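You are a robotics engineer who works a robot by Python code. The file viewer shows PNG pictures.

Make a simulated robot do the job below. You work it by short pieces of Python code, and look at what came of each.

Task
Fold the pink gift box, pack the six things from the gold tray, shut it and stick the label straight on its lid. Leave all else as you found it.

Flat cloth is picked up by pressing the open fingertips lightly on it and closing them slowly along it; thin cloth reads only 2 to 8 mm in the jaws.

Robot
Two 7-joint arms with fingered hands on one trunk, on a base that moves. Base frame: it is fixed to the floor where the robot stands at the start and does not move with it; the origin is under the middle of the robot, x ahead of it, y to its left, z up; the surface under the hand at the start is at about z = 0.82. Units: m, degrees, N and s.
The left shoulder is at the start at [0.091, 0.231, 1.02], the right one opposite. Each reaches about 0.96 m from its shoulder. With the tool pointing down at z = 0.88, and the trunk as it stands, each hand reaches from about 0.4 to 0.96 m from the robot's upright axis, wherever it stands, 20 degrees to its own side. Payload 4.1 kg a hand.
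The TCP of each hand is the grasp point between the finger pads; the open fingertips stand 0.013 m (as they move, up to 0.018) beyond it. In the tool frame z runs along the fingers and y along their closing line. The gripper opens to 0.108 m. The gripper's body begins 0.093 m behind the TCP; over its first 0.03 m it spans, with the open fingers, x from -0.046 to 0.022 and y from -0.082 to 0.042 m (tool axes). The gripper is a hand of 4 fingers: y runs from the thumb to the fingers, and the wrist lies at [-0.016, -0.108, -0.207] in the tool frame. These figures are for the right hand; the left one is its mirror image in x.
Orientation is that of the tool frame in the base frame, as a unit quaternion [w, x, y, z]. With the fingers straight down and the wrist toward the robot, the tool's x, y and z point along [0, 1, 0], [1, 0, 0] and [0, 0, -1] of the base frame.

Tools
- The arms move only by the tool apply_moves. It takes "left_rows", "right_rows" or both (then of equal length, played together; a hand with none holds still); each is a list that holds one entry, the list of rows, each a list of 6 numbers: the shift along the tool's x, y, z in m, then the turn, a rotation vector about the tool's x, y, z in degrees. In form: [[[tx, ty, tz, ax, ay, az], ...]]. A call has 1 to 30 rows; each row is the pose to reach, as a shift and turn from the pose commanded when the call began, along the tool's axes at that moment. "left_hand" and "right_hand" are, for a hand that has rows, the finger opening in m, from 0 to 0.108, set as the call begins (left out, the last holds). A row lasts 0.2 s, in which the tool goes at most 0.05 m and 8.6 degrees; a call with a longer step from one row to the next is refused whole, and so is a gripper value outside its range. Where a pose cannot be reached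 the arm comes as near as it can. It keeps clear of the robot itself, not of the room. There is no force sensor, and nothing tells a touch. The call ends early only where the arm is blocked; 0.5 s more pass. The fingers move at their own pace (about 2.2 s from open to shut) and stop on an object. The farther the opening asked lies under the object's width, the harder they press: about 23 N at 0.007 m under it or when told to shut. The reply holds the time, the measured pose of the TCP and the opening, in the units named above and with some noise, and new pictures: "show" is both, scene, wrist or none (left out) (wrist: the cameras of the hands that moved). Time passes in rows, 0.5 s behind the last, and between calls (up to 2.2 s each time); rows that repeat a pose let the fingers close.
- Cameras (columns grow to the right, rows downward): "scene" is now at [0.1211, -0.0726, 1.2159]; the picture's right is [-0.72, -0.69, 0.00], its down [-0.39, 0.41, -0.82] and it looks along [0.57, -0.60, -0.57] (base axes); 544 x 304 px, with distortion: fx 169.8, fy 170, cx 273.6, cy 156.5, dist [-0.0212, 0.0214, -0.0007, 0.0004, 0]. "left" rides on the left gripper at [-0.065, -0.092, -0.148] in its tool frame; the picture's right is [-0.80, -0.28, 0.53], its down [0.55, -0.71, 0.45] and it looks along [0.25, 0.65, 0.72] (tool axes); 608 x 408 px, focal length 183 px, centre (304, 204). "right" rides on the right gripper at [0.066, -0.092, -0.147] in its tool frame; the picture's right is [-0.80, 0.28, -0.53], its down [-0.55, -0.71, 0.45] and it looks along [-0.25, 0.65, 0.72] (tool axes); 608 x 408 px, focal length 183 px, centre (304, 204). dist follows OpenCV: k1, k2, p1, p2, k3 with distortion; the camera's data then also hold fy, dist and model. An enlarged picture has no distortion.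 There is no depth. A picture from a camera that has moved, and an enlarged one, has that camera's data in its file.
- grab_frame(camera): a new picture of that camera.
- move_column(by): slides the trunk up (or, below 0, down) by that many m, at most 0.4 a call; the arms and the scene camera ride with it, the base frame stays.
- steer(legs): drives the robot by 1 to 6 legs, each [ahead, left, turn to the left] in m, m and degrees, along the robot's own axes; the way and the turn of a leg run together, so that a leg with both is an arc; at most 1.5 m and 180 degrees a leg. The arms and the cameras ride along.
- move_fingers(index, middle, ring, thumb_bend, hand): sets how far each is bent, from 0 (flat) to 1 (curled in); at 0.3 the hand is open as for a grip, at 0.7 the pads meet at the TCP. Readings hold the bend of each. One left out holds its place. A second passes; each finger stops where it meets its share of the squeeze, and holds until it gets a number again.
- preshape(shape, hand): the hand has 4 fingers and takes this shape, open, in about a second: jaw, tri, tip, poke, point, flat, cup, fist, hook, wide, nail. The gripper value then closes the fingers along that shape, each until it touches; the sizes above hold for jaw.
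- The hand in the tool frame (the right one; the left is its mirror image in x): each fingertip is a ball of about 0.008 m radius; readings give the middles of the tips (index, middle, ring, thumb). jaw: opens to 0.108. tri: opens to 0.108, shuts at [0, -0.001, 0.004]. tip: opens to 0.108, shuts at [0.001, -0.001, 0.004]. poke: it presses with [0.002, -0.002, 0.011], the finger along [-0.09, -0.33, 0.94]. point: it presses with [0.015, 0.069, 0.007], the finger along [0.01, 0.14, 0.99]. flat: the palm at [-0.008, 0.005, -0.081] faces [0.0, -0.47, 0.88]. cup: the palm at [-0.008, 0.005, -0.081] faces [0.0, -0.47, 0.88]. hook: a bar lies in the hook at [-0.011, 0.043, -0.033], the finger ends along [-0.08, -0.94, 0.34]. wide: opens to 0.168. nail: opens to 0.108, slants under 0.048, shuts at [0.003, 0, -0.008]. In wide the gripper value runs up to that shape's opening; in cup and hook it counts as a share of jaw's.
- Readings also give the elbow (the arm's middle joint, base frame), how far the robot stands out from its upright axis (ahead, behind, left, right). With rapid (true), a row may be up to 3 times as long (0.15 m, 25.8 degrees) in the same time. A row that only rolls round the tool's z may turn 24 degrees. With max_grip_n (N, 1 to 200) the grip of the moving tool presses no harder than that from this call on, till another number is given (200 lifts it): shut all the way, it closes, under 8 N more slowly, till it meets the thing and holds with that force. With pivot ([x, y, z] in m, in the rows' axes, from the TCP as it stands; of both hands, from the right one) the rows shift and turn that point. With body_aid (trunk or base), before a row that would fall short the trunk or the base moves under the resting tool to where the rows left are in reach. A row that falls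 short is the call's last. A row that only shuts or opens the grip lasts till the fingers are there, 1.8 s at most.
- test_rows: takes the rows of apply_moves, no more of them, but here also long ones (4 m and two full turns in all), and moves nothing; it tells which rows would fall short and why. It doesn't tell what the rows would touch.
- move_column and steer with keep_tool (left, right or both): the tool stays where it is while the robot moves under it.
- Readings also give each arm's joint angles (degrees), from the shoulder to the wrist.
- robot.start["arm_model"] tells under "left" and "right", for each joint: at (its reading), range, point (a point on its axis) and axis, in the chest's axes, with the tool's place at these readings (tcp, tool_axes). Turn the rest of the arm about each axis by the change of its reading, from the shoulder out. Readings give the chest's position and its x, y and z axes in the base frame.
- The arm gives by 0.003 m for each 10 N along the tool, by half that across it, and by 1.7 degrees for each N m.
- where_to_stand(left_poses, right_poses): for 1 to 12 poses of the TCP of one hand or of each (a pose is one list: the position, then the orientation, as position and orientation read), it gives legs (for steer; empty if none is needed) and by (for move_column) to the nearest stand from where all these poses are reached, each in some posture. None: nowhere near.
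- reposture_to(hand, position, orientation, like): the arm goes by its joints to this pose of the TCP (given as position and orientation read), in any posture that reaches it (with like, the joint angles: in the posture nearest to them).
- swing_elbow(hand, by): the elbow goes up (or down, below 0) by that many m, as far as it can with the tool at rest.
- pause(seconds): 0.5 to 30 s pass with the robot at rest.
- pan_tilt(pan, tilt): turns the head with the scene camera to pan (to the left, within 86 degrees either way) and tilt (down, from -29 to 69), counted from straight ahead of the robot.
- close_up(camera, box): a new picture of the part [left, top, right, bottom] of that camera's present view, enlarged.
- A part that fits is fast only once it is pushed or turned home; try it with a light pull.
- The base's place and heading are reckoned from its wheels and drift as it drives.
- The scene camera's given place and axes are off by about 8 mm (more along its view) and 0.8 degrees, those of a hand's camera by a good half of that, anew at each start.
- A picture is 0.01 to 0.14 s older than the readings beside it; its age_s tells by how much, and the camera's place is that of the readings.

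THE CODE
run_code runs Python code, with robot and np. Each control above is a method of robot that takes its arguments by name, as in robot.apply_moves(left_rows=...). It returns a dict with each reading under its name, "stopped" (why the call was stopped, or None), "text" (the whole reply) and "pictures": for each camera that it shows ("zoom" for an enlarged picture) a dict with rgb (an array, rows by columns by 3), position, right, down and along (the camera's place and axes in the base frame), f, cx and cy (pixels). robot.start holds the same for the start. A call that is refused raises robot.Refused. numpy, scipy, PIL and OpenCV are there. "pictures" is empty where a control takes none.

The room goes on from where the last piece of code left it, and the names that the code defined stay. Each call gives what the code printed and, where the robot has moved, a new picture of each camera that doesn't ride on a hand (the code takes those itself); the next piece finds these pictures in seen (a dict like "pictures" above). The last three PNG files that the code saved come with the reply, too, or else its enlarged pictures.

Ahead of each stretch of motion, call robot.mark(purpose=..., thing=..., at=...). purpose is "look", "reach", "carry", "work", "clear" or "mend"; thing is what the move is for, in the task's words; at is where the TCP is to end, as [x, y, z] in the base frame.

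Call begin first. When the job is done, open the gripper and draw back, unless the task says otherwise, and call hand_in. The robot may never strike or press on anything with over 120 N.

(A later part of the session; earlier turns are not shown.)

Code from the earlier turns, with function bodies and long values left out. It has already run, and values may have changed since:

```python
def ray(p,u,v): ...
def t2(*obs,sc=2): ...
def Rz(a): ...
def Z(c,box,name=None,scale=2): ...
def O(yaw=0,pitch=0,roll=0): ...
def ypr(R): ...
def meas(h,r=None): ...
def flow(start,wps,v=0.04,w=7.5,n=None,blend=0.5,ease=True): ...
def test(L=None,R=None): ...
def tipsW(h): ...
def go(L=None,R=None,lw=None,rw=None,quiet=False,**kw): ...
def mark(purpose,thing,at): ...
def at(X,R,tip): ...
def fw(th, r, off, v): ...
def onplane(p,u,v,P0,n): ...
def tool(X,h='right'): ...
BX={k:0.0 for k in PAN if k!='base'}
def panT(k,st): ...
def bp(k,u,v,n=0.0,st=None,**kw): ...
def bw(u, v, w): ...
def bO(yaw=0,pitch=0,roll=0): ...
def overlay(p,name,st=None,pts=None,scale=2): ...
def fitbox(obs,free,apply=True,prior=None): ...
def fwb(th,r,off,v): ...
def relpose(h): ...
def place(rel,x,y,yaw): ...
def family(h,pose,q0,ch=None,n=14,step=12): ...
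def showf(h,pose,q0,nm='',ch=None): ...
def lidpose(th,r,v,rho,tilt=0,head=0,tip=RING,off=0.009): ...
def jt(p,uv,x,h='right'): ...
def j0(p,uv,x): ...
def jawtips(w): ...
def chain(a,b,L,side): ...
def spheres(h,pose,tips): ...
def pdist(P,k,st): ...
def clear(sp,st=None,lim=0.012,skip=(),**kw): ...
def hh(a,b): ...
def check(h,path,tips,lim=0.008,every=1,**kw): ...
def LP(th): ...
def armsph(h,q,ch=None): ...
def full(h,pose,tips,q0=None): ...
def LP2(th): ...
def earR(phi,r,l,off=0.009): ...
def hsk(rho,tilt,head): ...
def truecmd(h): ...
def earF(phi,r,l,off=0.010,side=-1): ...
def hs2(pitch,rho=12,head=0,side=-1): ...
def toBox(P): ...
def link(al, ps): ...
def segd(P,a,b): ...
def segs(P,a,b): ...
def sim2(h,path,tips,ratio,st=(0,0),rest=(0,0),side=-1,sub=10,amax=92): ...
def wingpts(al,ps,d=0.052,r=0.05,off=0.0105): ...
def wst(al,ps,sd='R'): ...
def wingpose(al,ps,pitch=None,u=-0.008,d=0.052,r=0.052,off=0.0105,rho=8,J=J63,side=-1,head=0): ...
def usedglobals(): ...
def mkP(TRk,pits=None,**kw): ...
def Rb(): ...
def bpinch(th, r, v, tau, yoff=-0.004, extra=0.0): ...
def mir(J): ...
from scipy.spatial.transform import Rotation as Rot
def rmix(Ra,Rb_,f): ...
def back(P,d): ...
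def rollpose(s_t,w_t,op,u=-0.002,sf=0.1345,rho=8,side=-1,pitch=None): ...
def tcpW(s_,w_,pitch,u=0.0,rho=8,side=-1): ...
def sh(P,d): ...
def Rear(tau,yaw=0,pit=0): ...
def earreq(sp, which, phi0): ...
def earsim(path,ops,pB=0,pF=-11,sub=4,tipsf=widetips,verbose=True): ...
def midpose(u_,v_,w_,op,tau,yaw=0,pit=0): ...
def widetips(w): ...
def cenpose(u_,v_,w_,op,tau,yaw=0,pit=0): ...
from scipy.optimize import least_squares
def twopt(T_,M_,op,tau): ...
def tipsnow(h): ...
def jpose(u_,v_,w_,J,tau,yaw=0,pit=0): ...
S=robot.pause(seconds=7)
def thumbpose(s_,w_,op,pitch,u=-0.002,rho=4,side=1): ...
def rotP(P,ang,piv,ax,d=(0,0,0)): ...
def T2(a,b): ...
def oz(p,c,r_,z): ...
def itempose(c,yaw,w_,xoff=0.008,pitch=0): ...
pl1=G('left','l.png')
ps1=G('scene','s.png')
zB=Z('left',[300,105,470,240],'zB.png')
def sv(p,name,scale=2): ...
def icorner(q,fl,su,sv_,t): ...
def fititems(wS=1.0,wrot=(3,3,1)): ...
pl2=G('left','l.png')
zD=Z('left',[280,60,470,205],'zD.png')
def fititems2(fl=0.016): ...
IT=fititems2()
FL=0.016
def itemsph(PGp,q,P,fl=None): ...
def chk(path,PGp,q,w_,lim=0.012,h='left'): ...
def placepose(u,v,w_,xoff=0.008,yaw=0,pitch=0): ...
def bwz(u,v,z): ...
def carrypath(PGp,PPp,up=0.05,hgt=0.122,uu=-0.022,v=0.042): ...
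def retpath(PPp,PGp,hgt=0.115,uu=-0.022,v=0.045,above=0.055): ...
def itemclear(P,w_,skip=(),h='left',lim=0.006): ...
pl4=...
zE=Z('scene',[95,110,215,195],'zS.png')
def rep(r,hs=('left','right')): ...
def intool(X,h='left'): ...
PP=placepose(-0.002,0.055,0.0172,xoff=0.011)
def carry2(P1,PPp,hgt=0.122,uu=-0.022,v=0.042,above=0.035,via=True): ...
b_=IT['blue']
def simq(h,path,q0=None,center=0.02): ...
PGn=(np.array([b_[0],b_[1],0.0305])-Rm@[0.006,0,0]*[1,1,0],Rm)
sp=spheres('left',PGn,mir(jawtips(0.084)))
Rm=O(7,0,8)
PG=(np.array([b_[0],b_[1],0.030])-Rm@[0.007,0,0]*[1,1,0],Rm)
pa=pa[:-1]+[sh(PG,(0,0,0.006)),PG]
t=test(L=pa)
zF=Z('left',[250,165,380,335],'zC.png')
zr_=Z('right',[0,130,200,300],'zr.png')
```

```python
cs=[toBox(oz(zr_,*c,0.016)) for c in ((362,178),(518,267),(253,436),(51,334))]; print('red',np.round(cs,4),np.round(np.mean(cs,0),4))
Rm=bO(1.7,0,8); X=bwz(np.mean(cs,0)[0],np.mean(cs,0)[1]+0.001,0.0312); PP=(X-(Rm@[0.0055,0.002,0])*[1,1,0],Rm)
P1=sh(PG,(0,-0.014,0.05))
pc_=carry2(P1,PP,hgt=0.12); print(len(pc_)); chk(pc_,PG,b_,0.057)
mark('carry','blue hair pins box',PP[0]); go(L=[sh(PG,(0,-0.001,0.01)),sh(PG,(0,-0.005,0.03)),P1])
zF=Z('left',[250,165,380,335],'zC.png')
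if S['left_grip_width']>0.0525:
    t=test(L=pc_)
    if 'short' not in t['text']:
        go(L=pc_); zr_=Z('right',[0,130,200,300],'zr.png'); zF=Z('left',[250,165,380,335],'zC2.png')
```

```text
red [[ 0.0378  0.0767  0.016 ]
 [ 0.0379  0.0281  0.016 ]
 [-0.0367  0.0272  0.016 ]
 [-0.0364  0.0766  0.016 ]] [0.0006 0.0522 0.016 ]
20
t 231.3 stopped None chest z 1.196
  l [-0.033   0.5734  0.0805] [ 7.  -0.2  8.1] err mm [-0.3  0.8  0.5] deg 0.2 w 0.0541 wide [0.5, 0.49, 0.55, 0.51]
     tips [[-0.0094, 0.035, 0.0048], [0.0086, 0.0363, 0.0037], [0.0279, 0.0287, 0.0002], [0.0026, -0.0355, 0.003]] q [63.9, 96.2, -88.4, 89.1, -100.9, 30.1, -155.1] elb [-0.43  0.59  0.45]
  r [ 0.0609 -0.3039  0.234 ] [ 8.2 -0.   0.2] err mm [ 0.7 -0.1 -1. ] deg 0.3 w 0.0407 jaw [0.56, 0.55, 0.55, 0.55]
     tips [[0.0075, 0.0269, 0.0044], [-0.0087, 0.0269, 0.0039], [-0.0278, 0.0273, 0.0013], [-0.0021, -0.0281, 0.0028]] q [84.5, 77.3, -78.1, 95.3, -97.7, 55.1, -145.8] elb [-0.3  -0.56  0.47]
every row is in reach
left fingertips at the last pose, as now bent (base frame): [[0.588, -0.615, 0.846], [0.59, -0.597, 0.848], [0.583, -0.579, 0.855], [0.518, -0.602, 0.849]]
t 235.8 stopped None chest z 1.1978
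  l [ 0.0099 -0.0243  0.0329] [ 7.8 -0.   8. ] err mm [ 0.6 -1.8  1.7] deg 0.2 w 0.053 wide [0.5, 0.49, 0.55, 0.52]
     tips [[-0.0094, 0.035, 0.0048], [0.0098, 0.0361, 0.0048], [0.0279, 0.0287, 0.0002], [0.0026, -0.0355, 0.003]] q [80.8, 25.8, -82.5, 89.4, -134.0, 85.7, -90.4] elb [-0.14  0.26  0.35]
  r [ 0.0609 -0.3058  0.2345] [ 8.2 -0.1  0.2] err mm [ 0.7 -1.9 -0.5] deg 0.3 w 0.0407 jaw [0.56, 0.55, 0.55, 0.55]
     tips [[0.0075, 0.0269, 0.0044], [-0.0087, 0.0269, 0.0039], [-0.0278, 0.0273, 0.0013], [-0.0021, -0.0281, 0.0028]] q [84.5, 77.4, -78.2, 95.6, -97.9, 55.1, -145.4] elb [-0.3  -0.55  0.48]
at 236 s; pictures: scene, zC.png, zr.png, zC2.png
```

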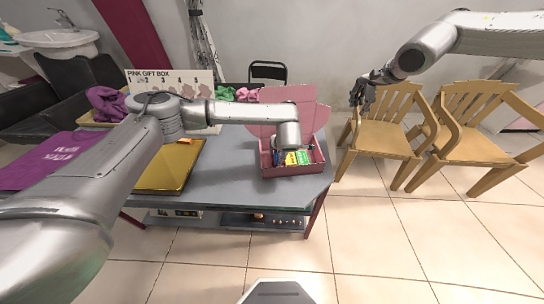

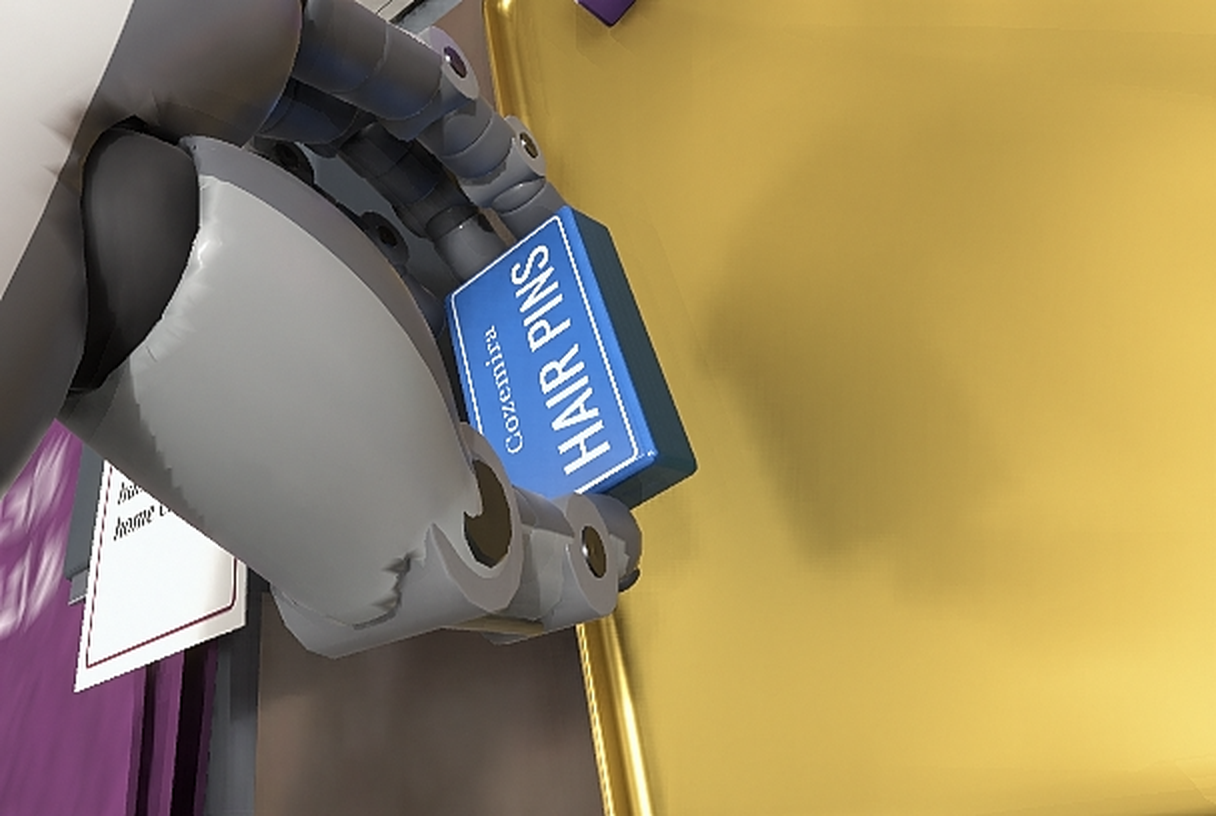

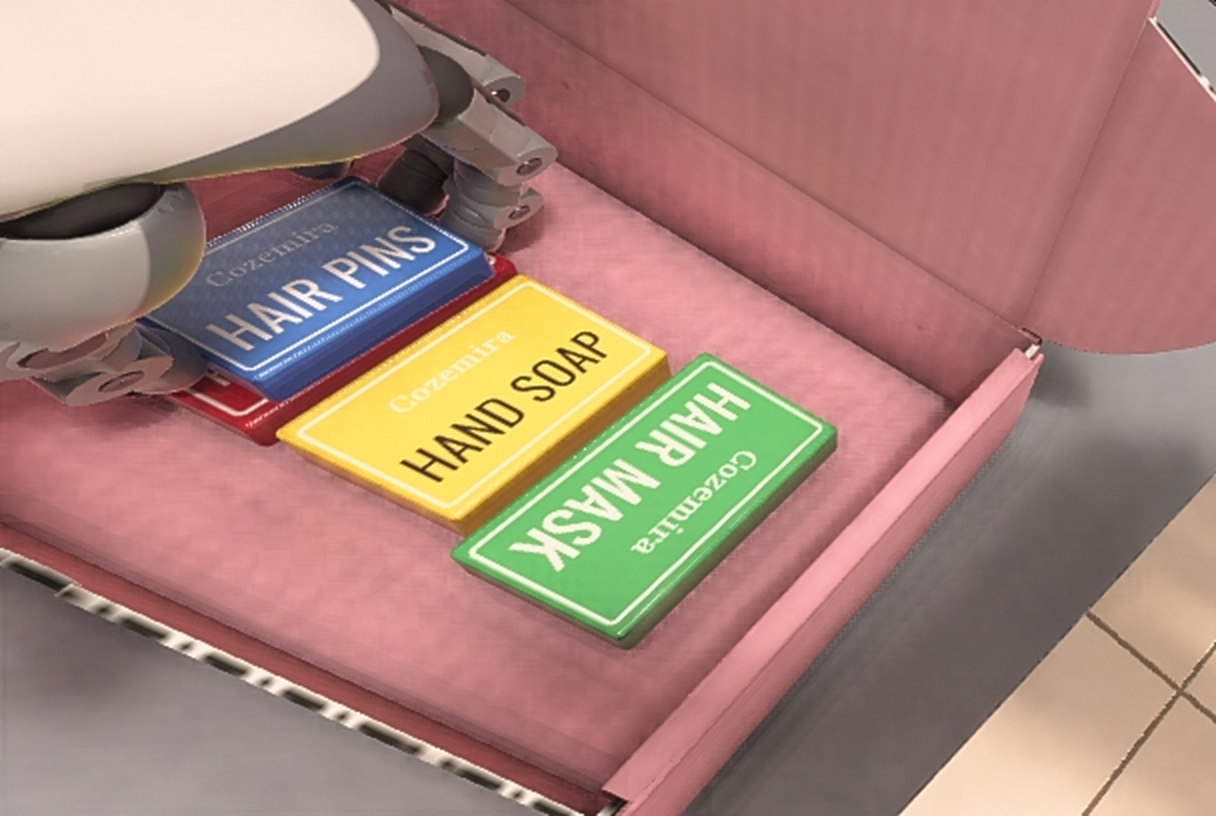

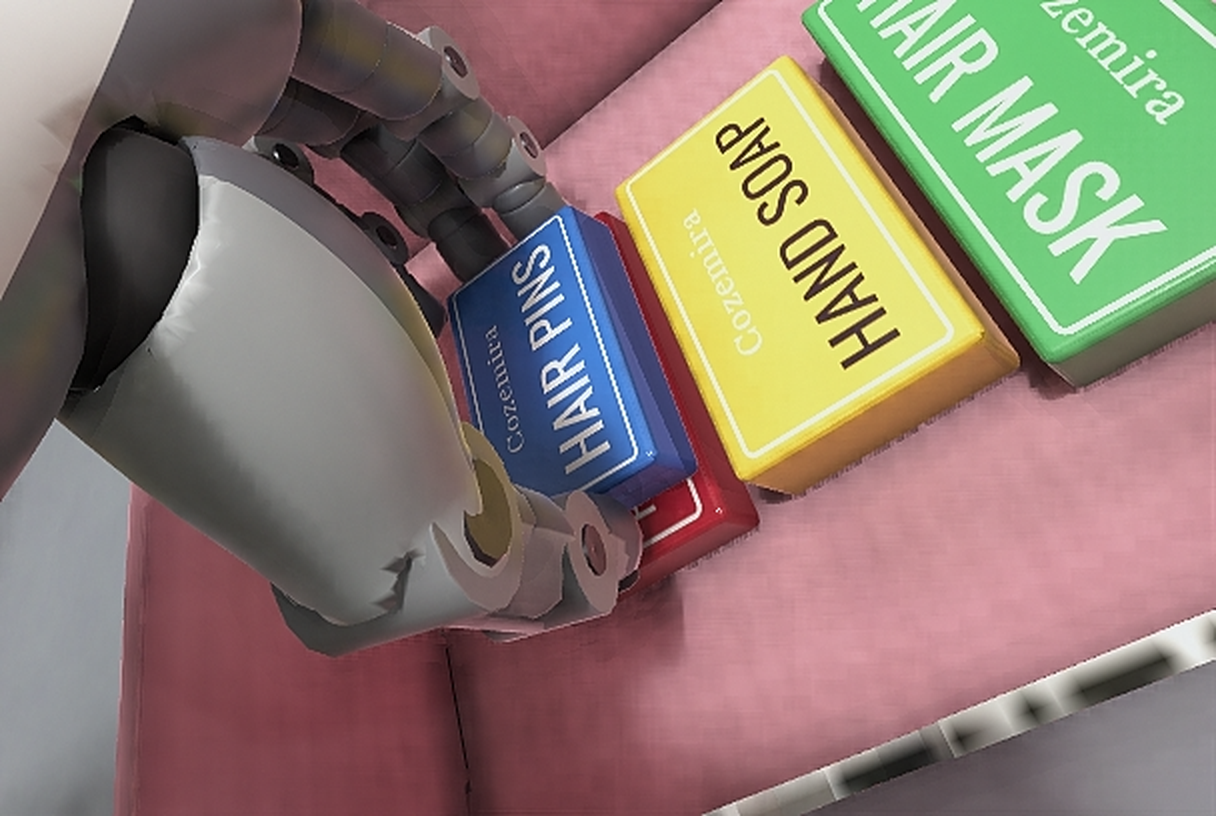

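```python
print('rim top tri',t2((zB,310,92),(zD,275,172)),t2((pl1,1040,243),(pl2,1066,119)))
for z in (0.024,0.027): print(z,'rim',[np.round(oz(zB,*c,z),4) for c in ((330,93),(500,94),(640,96),(1100,100),(1200,101))])
print('rim foot',[np.round(oz(zB,*c,FL),4) for c in ((330,135),(630,145),(1100,160),(1200,163))])
print('card bottom',[np.round(oz(pl1,*c,0.0005),4) for c in ((632,221),(900,212),(1210,198))],np.round(oz(pl4,657,254,0.0005),4))
print('card top right',t2((ps1,428,140),(pl4,470,-10)) if False else '')
print('card pts',t2((pl1,1003,190),(pl2,1010,73)),t2((pl1,858,198),(pl2,838,110)), t2((pl1,772,25),(ps1,337,216)))
print(np.round(oz(ps1,440,268,0.0005),3), np.round(onplane(ps1,428,140,np.array([0,0.29,0]),np.array([0,1.,0])),3))
o_=IT['orange']; p_=IT['purple']
for nm,q,opts in (('o',o_,((-9.5,0,0),(-5,0,0),(-5,0,4),(-9.5,0,5),(-5,8,3))),('p',p_,((16.4,0,0),(16.4,0,3),(16.4,8,0)))):
  for yw,pt_,rl in opts:
    Rm=O(yw,pt_,rl); P=(np.array([q[0],q[1],FL+0.016])-Rm@[0.005,0,0],Rm)
    o=simq('left',retpath(PP,P)); print(nm,yw,pt_,rl,np.round(o[-1][0]),round(o[-1][1],4))
```

```text
rim top tri (array([0.1675, 0.5985, 0.0279]), [0.0001, 0.0001]) (array([0.1611, 0.3457, 0.0198]), [0.0005, 0.0005])
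0.024 rim [array([0.1706, 0.5942, 0.024 ]), array([0.1671, 0.531 , 0.024 ]), array([0.1643, 0.4889, 0.024 ]), array([0.1586, 0.3917, 0.024 ]), array([0.1577, 0.3761, 0.024 ])]
0.027 rim [array([0.1675, 0.591 , 0.027 ]), array([0.164 , 0.5285, 0.027 ]), array([0.1613, 0.487 , 0.027 ]), array([0.1556, 0.3911, 0.027 ]), array([0.1547, 0.3757, 0.027 ])]
rim foot [array([0.1604, 0.5923, 0.016 ]), array([0.1552, 0.4894, 0.016 ]), array([0.1503, 0.3888, 0.016 ]), array([0.1496, 0.3731, 0.016 ])]
card bottom [array([0.2336, 0.7158, 0.0005]), array([0.2136, 0.4244, 0.0005]), array([0.207 , 0.2931, 0.0005])] [0.2078 0.283  0.0005]
card top right 
card pts (array([0.2073, 0.371 , 0.0167]), [0.0004, 0.0004]) (array([0.2144, 0.4519, 0.0159]), [0.0001, 0.0001]) (array([0.2587, 0.5145, 0.1256]), [0.0002, 0.0002])
[0.206 0.281 0.   ] [0.4   0.29  0.244]
o -9.5 0 0 [  53.   65.  -61.   62.  -90.   40. -172.] 0.0637
o -5 0 0 [  58.   67.  -72.   64.  -90.   35. -172.] 0.0205
o -5 0 4 [  64.   68.  -80.   66.  -94.   33. -170.] 0.0002
o -9.5 0 5 [  63.   68.  -79.   65.  -90.   33. -172.] 0.0293
o -5 8 3 [  65.   71.  -86.   71.  -98.   21. -162.] 0.0002
p 16.4 0 0 [  61.   69.  -78.   56.  -95.   36. -157.] 0.0002
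p 16.4 0 3 [  63.   69.  -79.   57. -100.   38. -153.] 0.0002
p 16.4 8 0 [  63.   72.  -83.   64. -108.   27. -140.] 0.0003
at 236 s; pictures: none, as the robot has not moved
```

```python
def gpose(q,yaw,pitch,roll,z,xoff=0.002,yoff=0.0):
    Rm=O(yaw,pitch,roll); return (np.array([q[0],q[1],z])-(Rm@[xoff,yoff,0])*[1,1,0],Rm)
PG=gpose(o_,-5,7,4,0.0355,0.002,0.0035)
for w_ in (0.037,0.02): print(np.round(PG[0]+mir(jawtips(w_))@PG[1].T,4))
PM=(bwz(-0.012,0.075,0.112),rmix(PP[1],PG[1],0.15))
pa1=[PP]+flow(PP,[sh(PP,(0,0,0.05)),PM],v=0.04)
pa2=flow(PM,[(bwz(-0.02,0.22,0.118),rmix(PP[1],PG[1],0.5)),sh(PG,(-0.008,-0.005,0.065)),sh(PG,(0,0,0.016))],v=0.045)+[sh(PG,(0,0,0.008))]
chk(pa1,PG,None,0.072,lim=0.01); chk(pa2,PG,None,0.06,lim=0.015)
o=simq('left',pa1+pa2+[PG]); print(np.round([a[0][5:] for a in o[-6:]]),o[-1][1])
t=test(L=pa1+pa2+[PG])
```

```text
[[0.1523 0.4194 0.0341]
 [0.1539 0.4378 0.0354]
 [0.155  0.4557 0.0406]
 [0.1017 0.4347 0.0295]]
[[0.1439 0.4202 0.0331]
 [0.1455 0.4387 0.0344]
 [0.1466 0.4565 0.0396]
 [0.11   0.4327 0.0304]]
[[  35. -143.]
 [  29. -157.]
 [  25. -161.]
 [  24. -162.]
 [  23. -162.]
 [  23. -161.]] 7.289269386128147e-05
every row is in reach
left fingertips at the last pose, as now bent (base frame): [[0.775, -0.195, 0.855], [0.78, -0.178, 0.855], [0.778, -0.158, 0.861], [0.71, -0.166, 0.848]]
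at 236 s; pictures: scene
```

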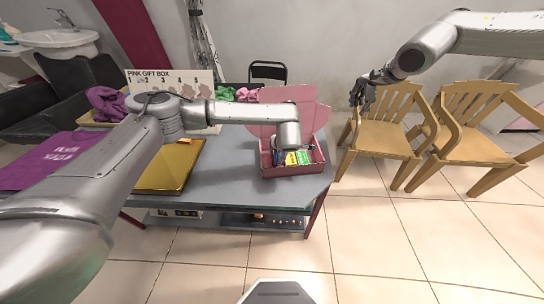

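```python
mark('clear','blue hair pins box',PM[0]); go(L=pa1,lw=0.071,quiet=True)
mark('reach','orange cuticle oil box',PG[0]); go(L=pa2,lw=0.038)
zF=Z('left',[250,165,380,335],'zC.png'); zE2=Z('scene',[140,122,210,165],'zS.png')
```

```text
t 238.1 stopped None chest z 1.1906
t 241.3 stopped None chest z 1.1904
  l [0.1273 0.4319 0.0435] [-5.2  7.   4. ] err mm [0.5 1.6 0. ] deg 0.2 w 0.0397 wide [0.56, 0.56, 0.56, 0.55]
     tips [[-0.0089, 0.0252, 0.0037], [0.0089, 0.0269, 0.004], [0.0271, 0.0274, 0.0005], [0.0019, -0.0275, 0.0035]] q [65.8, 72.4, -84.4, 72.3, -99.0, 24.9, -162.1] elb [-0.3   0.53  0.38]
  r [ 0.061  -0.304   0.2353] [ 8.2 -0.   0.2] err mm [ 0.8 -0.1  0.3] deg 0.3 w 0.0407 jaw [0.56, 0.55, 0.55, 0.55]
     tips [[0.0075, 0.0269, 0.0044], [-0.0087, 0.0269, 0.0039], [-0.0278, 0.0273, 0.0013], [-0.0021, -0.0281, 0.0028]] q [84.9, 77.5, -78.0, 95.4, -97.4, 55.5, -145.9] elb [-0.3  -0.56  0.47]
at 241 s; pictures: scene, zC.png, zS.png
```

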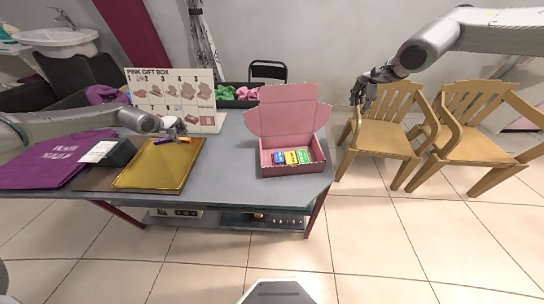

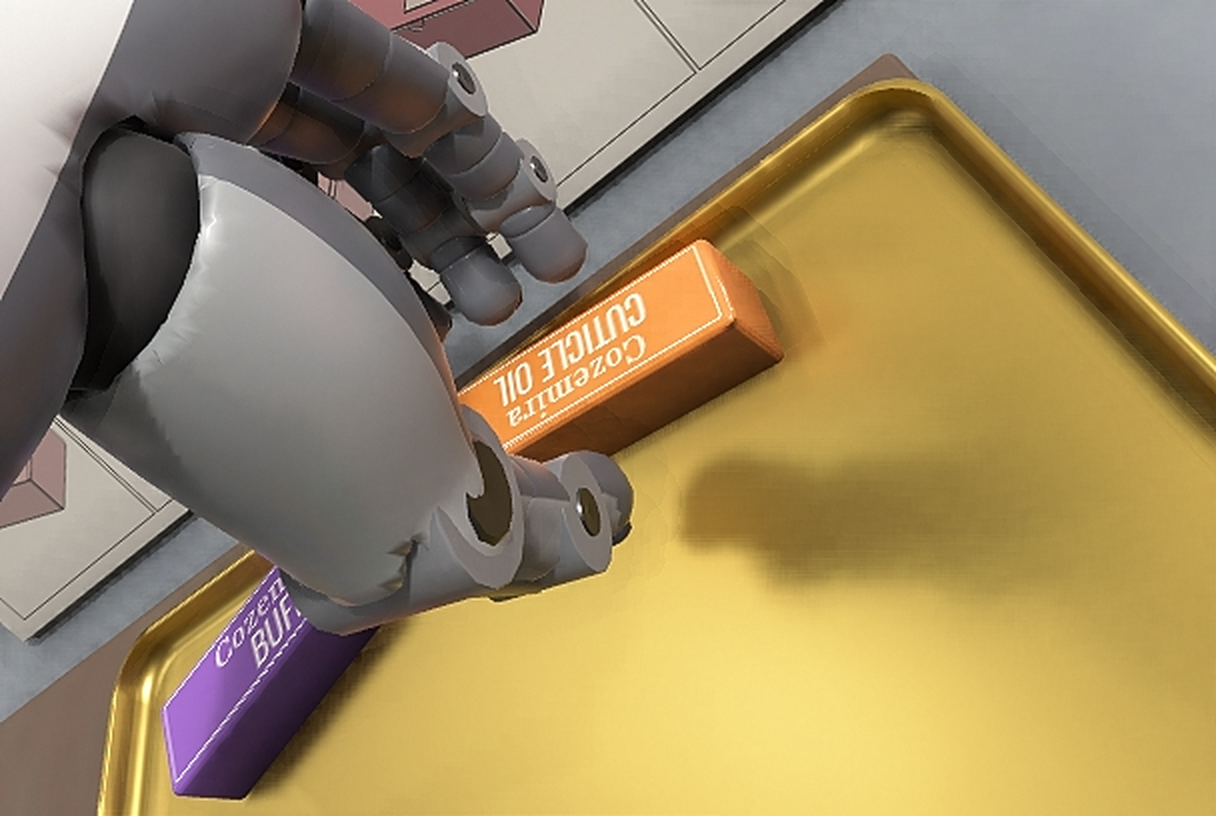

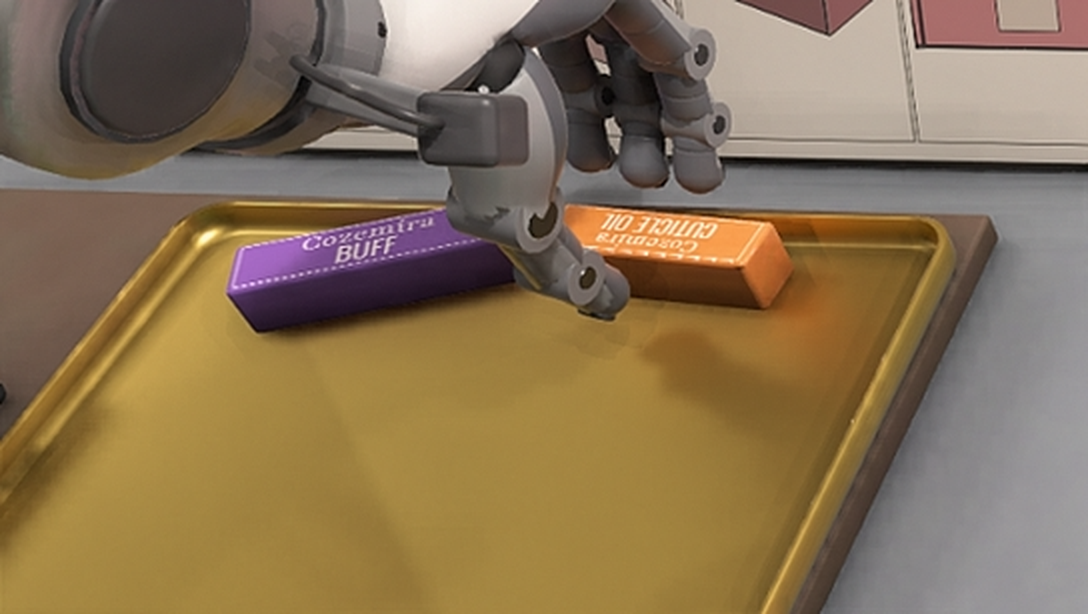

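```python
print('orange',[np.round(oz(zF,*c,z),4) for c,z in (((703,238),0.0375),((731,316),0.0375),((783,358),FL),((457,392),0.0375),((510,453),0.0375))])
print('tri',t2((zF,783,358),(zE2,763,309)),t2((zF,731,316),(zE2,742,266)),t2((zF,703,238),(zE2,770,223)))
print('purple',[np.round(oz(zF,*c,z),4) for c,z in (((163,710),0.0353),((176,795),0.0353),((244,798),FL))],t2((zF,244,798),(zE2,259,333)),t2((zF,176,795),(zE2,226,293)))
print('rim',[np.round(oz(zF,*c,0.026),4) for c in ((850,97),(720,195),(600,287),(230,572))])
print(tipsW('left'))
```

```text
orange [array([0.1356, 0.3915, 0.0375]), array([0.1158, 0.3949, 0.0375]), array([0.1159, 0.395 , 0.016 ]), array([0.1463, 0.4598, 0.0375]), array([0.1226, 0.4505, 0.0375])]
tri (array([0.1107, 0.3944, 0.022 ]), [0.0013, 0.0013]) (array([0.1121, 0.3947, 0.0404]), [0.0014, 0.0014]) (array([0.1291, 0.3905, 0.0433]), [0.0009, 0.0009])
purple [array([0.1281, 0.5698, 0.0353]), array([0.1064, 0.5629, 0.0353]), array([0.1073, 0.564 , 0.016 ])] (array([0.1092, 0.5679, 0.0134]), [0.0004, 0.0004]) (array([0.1093, 0.5689, 0.0317]), [0.0005, 0.0005])
rim [array([0.151 , 0.3502, 0.026 ]), array([0.1529, 0.3852, 0.026 ]), array([0.1544, 0.421 , 0.026 ]), array([0.1597, 0.5565, 0.026 ])]
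[[0.1519 0.4208 0.0423]
 [0.1552 0.4384 0.0434]
 [0.1569 0.4562 0.0482]
 [0.1008 0.4367 0.0368]]
at 241 s; pictures: none, as the robot has not moved
```

```python
PGa=sh(PG,(-0.001,0,0)); PG=sh(PG,(0.002,-0.001,-0.0015))
go(L=[PGa],quiet=True); go(L=[PG,PG],lw=0.008,max_grip_n=12)
zF=Z('left',[250,165,380,335],'zC.png'); zE2=Z('scene',[140,122,210,165],'zS.png')
```

```text
t 241.9 stopped None chest z 1.1904
t 242.8 stopped None chest z 1.1905
  l [0.1284 0.4292 0.0353] [-5.2  7.2  4.2] err mm [-0.5 -0.2  1.3] deg 0.3 w 0.0225 wide [0.58, 0.63, 0.64, 0.63]
     tips [[-0.0093, 0.0243, 0.0038], [0.0103, 0.0168, 0.0052], [0.0273, 0.0155, 0.0002], [0.0007, -0.0197, 0.0035]] q [65.3, 71.5, -84.5, 71.4, -99.4, 24.3, -161.9] elb [-0.3   0.53  0.37]
  r [ 0.0608 -0.3043  0.2352] [ 8.2 -0.   0.2] err mm [ 0.6 -0.4  0.2] deg 0.3 w 0.0407 jaw [0.56, 0.55, 0.55, 0.55]
     tips [[0.0075, 0.0269, 0.0044], [-0.0087, 0.0269, 0.0039], [-0.0278, 0.0273, 0.0013], [-0.0021, -0.0281, 0.0028]] q [84.9, 77.5, -78.0, 95.4, -97.4, 55.5, -145.9] elb [-0.3  -0.56  0.47]
at 243 s; pictures: scene, zC.png, zS.png
```

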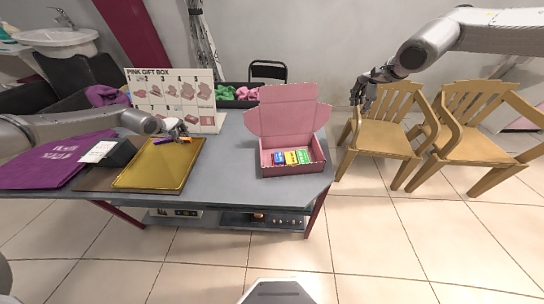

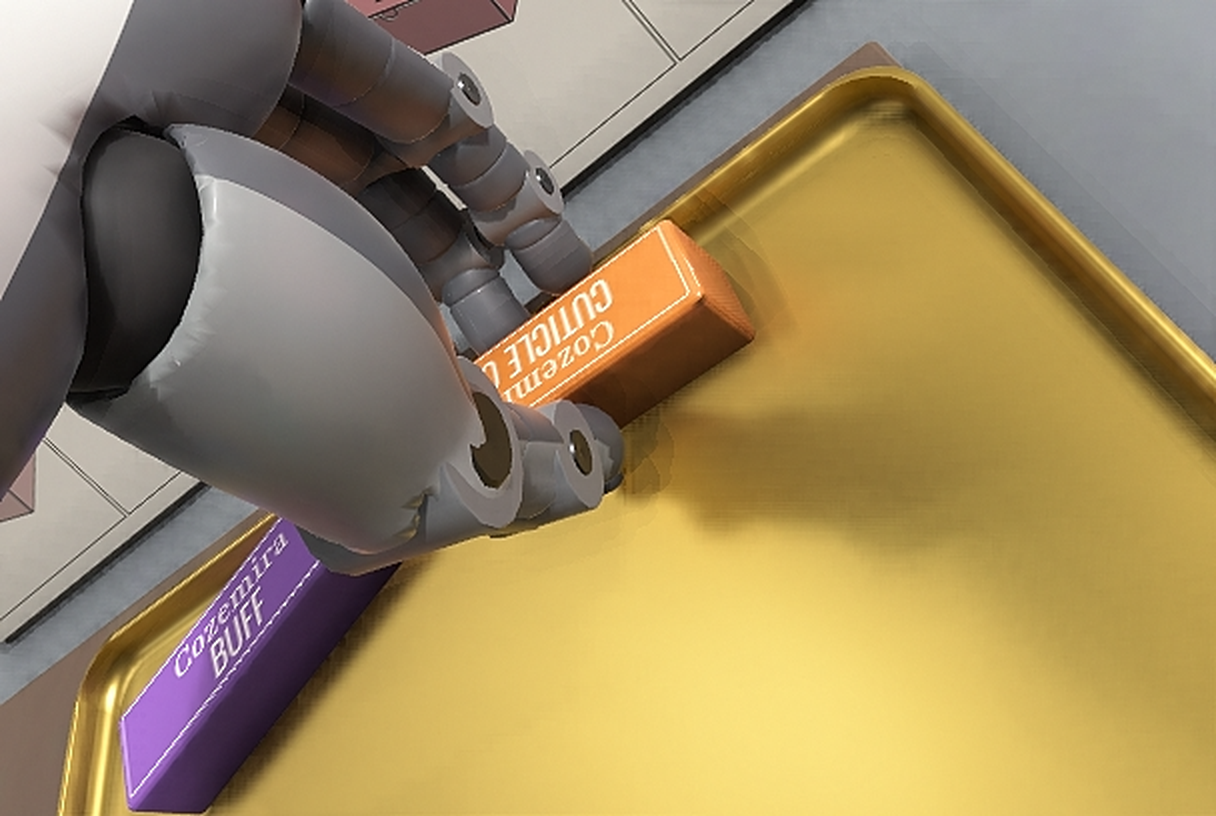

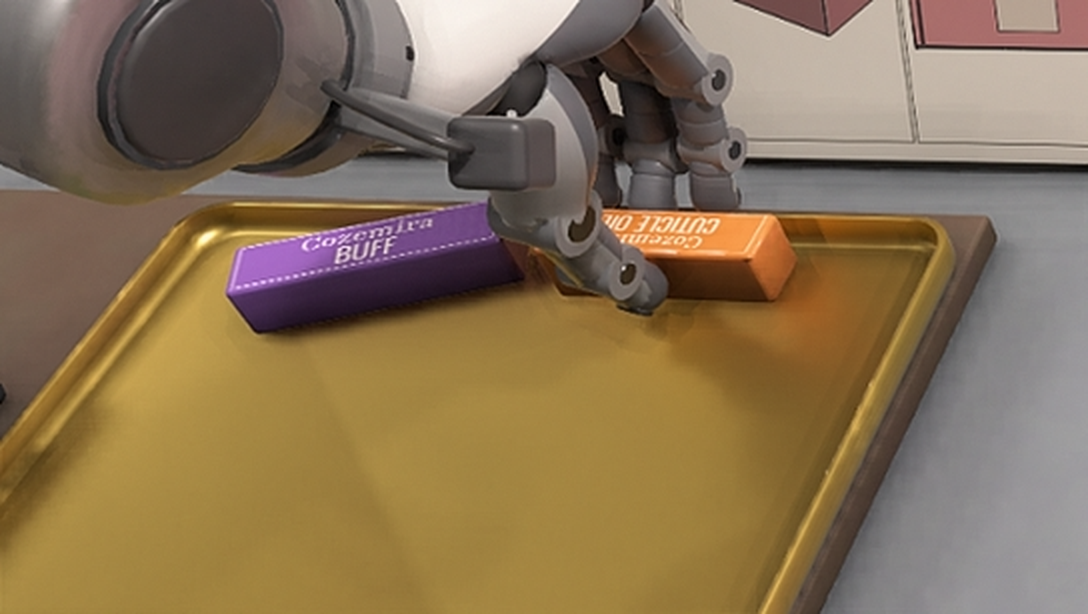

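```python
P1=sh(PG,(-0.012,-0.006,0.05))
mark('carry','orange cuticle oil box',bwz(0.021,-0.028,0.042)); go(L=[sh(PG,(0,0,0.004)),sh(PG,(-0.001,0,0.008)),sh(PG,(-0.002,0,0.016)),sh(PG,(-0.006,-0.002,0.034)),P1])
zF=Z('left',[250,165,380,335],'zC.png'); zE2=Z('scene',[140,112,210,155],'zS.png')
```

```text
t 244.3 stopped None chest z 1.1901
  l [0.1164 0.4231 0.0842] [-5.2  7.2  4.2] err mm [-0.5 -0.2  0.2] deg 0.3 w 0.0204 wide [0.62, 0.64, 0.66, 0.62]
     tips [[-0.008, 0.0186, 0.0039], [0.0088, 0.016, 0.0046], [0.0273, 0.0153, -0.0007], [0.0004, -0.017, 0.0021]] q [70.2, 76.0, -85.7, 77.9, -100.6, 28.2, -158.2] elb [-0.31  0.54  0.41]
  r [ 0.0609 -0.3043  0.2352] [ 8.2 -0.   0.2] err mm [ 0.7 -0.4  0.2] deg 0.3 w 0.0407 jaw [0.56, 0.55, 0.55, 0.55]
     tips [[0.0075, 0.0269, 0.0044], [-0.0087, 0.0269, 0.0039], [-0.0278, 0.0273, 0.0013], [-0.0021, -0.0281, 0.0028]] q [85.1, 77.5, -78.3, 95.4, -97.3, 55.4, -145.9] elb [-0.3  -0.56  0.47]
at 244 s; pictures: scene, zC.png, zS.png
```

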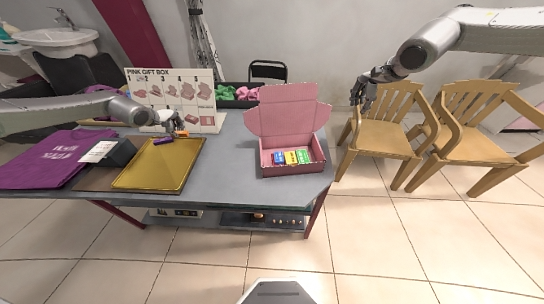

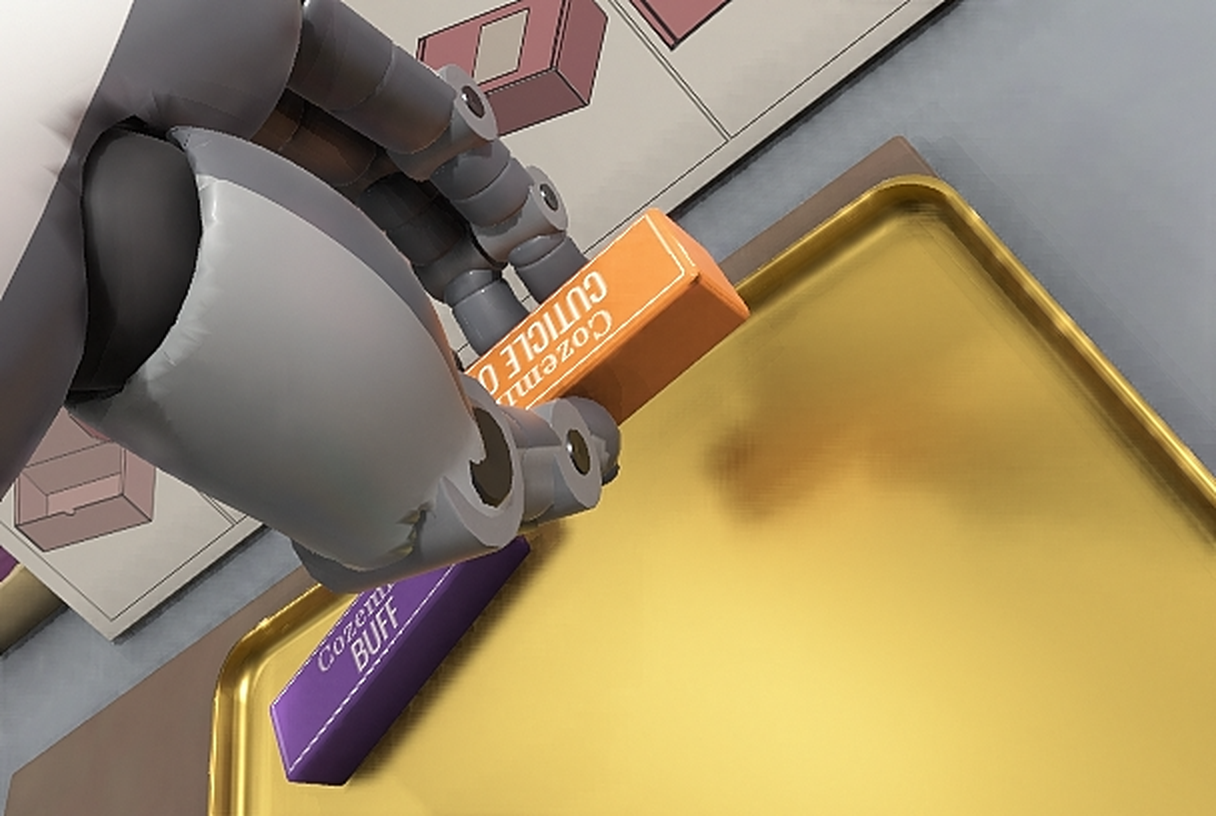

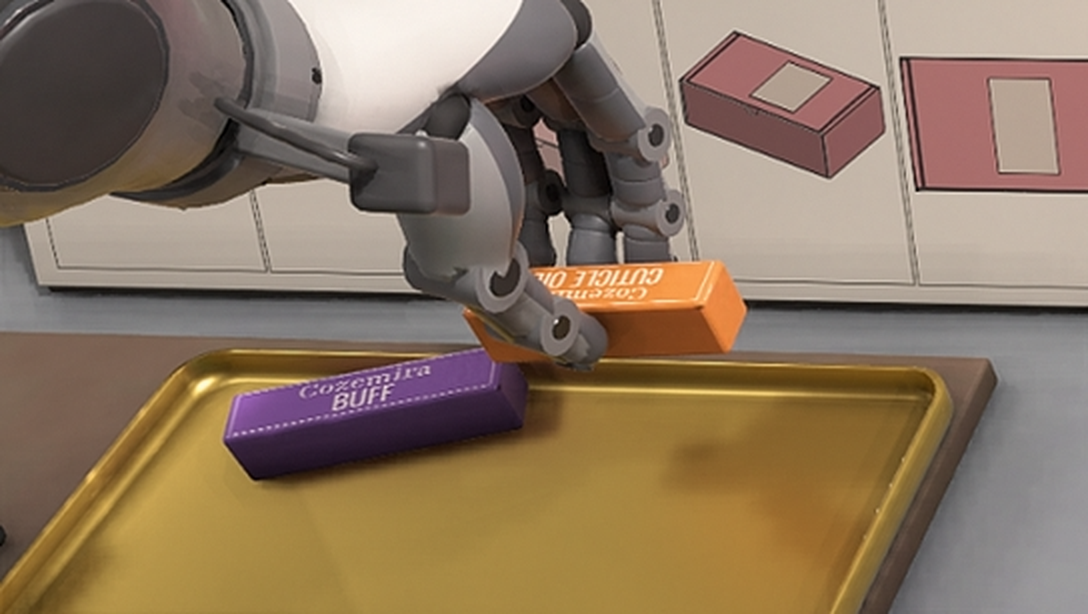

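```python
def fitheld(obs,dims,c0,yaw0):
    def pose(x): return c0+x[:3]/1000,Rot.from_rotvec(np.radians(x[3:6])).as_matrix()@Rz(yaw0)
    def f(x):
        c,Rm=pose(x); out=[]
        for p_,su,sv_,t,a,b in obs:
            o,d=ray(p_,a/2-.25,b/2-.25); X=c+Rm@(np.array([su,sv_,2*t-1])*dims/2)-o
            if p_['position'][2]>0.5: X=X+np.r_[x[6:9]]/1000
            out+=list((X-d*(X@d))*1000)
        return np.r_[out,x[6:]*0.7,x[3:6]*0.02]
    so=least_squares(f,np.zeros(9)); print(np.round(so.x,1),np.sqrt(np.mean(so.fun**2)).round(2)); return pose(so.x)
Ci=fitheld([(zF,-1,-1,1,655,208),(zF,-1,1,1,696,273),(zF,-1,1,0,750,314),(zE2,-1,-1,1,721,260),(zE2,-1,1,1,697,301),(zE2,-1,1,0,727,352),(zE2,-1,-1,0,747,311),(zE2,1,1,0,492,362),(zE2,1,1,1,464,313)],o_[3:6],meas('left')[0]+[0,0.002,-0.008],88)
def handfor(Ci,cdes,Rdes,h='left'):
    Pm=meas(h); Rrel=Ci[1].T@Pm[1]; prel=Ci[1].T@(Pm[0]-Ci[0]); return (cdes+Rdes@prel,Rdes@Rrel)
print(np.round(Ci[0]-meas('left')[0],4))
PP=handfor(Ci,bwz(0.022,-0.027,0.0235+0.0108+0.0005),Rz(BX['yaw']+90)); print(np.round(toBox(PP[0]),4),ypr(PP[1]))
pc_=carry2(P1,PP,hgt=0.125,uu=-0.01); print(len(pc_)); chk(pc_,PG,o_,0.02,lim=0.015); t=test(L=pc_)
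```

```text
[ 1.  -1.6  1.6 -1.4 -0.6  2.9 -1.2  1.6 -0.3] 0.47
[ 0.001   0.0004 -0.0064]
[ 0.0211 -0.0275  0.0412] [0.1 6.4 5.5]
19
every row is in reach
left fingertips at the last pose, as now bent (base frame): [[0.589, -0.693, 0.858], [0.589, -0.676, 0.86], [0.591, -0.658, 0.865], [0.555, -0.679, 0.857]]
at 244 s; pictures: scene
```

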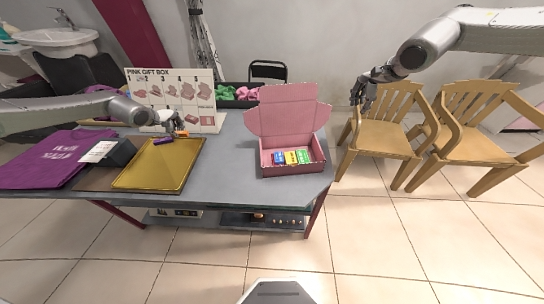

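```python
PP=sh(PP,(0,0,0.0008)); pc_=carry2(P1,PP,hgt=0.125,uu=-0.01)
mark('carry','orange cuticle oil box',PP[0]); go(L=pc_)
zr_=Z('right',[0,130,200,300],'zr.png'); zF=Z('left',[250,165,380,335],'zC2.png')
```

```text
t 248.6 stopped None chest z 1.1912
  l [ 0.0408 -0.0973  0.0438] [0.1 6.5 5.7] err mm [ 1.2 -2.5  1.8] deg 0.2 w 0.0201 wide [0.63, 0.64, 0.66, 0.63]
     tips [[-0.0092, 0.0186, 0.004], [0.0104, 0.0168, 0.0039], [0.0283, 0.0147, -0.0004], [-0.0007, -0.0173, 0.0024]] q [83.0, 19.3, -81.7, 83.3, -139.7, 79.9, -94.1] elb [-0.14  0.22  0.34]
  r [ 0.0605 -0.3058  0.2355] [ 8.2 -0.1  0.2] err mm [ 0.3 -1.9  0.5] deg 0.3 w 0.0407 jaw [0.56, 0.55, 0.55, 0.55]
     tips [[0.0075, 0.0269, 0.0044], [-0.0087, 0.0269, 0.0039], [-0.0278, 0.0273, 0.0013], [-0.0021, -0.0281, 0.0028]] q [85.2, 77.5, -78.3, 95.5, -97.4, 55.5, -145.7] elb [-0.3  -0.56  0.48]
at 249 s; pictures: scene, zr.png, zC2.png
```

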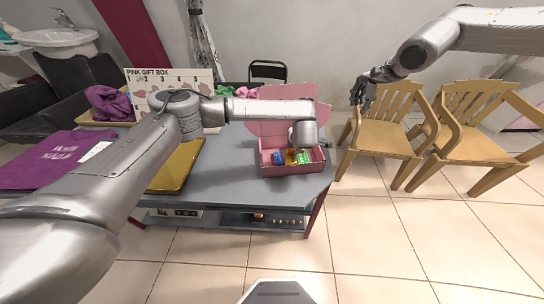

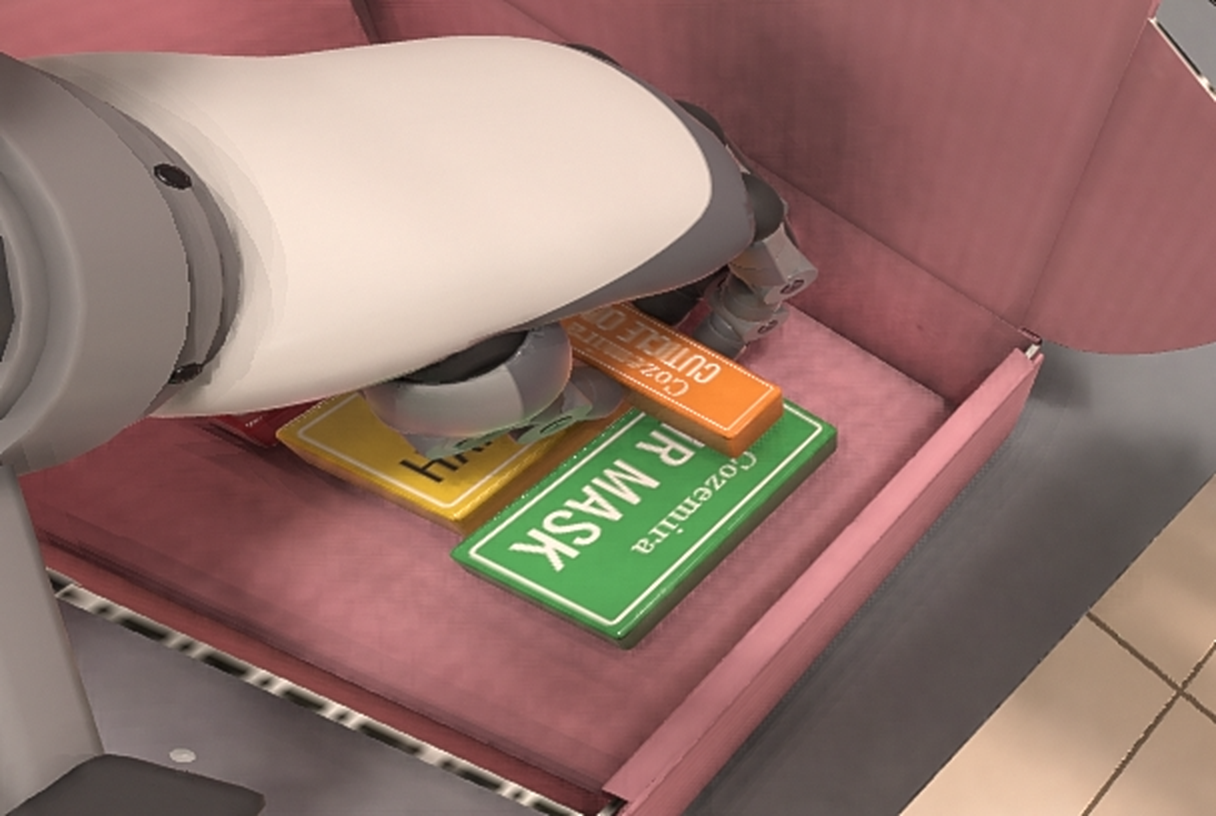

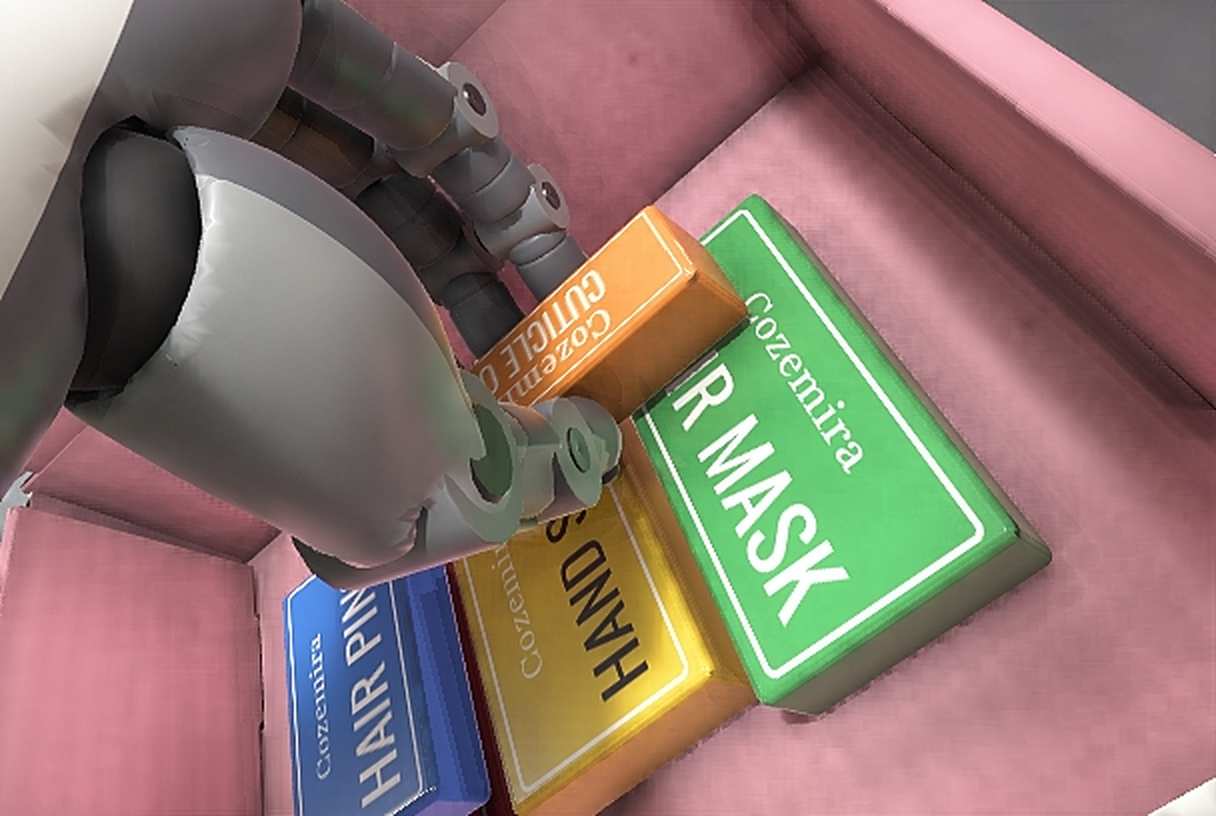

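```python
IT['purple'][:3]=[0.130,0.528,106.4]
PG=gpose(p_,16.4,4,0,0.0335,-0.005,0.002)
for w_ in (0.035,0.022): print(np.round(PG[0]+mir(jawtips(w_))@PG[1].T,4))
pa=[PP]+flow(PP,[sh(PP,(0,0,0.035)),(bwz(0.0,-0.012,0.115),PP[1]),(bwz(-0.02,0.21,0.118),rmix(PP[1],PG[1],0.4)),sh(PG,(-0.01,-0.008,0.07)),sh(PG,(0,0,0.018))],v=0.045)+[sh(PG,(0,0,0.009))]
chk(pa,PG,None,0.035,lim=0.012); t=test(L=pa)
if 'short' not in t['text']:
    mark('reach','purple buff',PG[0]); go(L=pa,lw=0.035)
    zF=Z('left',[250,165,380,335],'zC.png'); zr_=Z('right',[0,130,200,300],'zr.png')
```

```text
[[0.1534 0.5309 0.0313]
 [0.1481 0.5488 0.0313]
 [0.1427 0.5661 0.0352]
 [0.1025 0.5268 0.0288]]
[[0.1471 0.5291 0.0308]
 [0.1419 0.5469 0.0308]
 [0.1365 0.5643 0.0348]
 [0.109  0.5277 0.0292]]
every row is in reach
left fingertips at the last pose, as now bent (base frame): [[0.778, -0.084, 0.86], [0.774, -0.065, 0.86], [0.77, -0.048, 0.863], [0.743, -0.079, 0.858]]
t 254.0 stopped None chest z 1.1926
  l [0.1269 0.5323 0.0438] [16.5  4.1 -0.1] err mm [0.2 0.  1.3] deg 0.2 w 0.0357 wide [0.57, 0.57, 0.57, 0.56]
     tips [[-0.0091, 0.0253, 0.0042], [0.0095, 0.0253, 0.0029], [0.0281, 0.0258, -0.0001], [0.0022, -0.0254, 0.0037]] q [62.7, 72.9, -80.5, 61.6, -99.1, 31.7, -150.5] elb [-0.31  0.54  0.37]
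  r [ 0.0623 -0.3038  0.2348] [ 8.2 -0.   0.2] err mm [ 2.1  0.1 -0.2] deg 0.3 w 0.0407 jaw [0.56, 0.55, 0.55, 0.55]
     tips [[0.0075, 0.0269, 0.0044], [-0.0087, 0.0269, 0.0039], [-0.0278, 0.0273, 0.0013], [-0.0021, -0.0281, 0.0028]] q [85.0, 77.5, -78.3, 95.5, -97.4, 55.3, -145.8] elb [-0.3  -0.55  0.47]
at 254 s; pictures: scene, zC.png, zr.png
```

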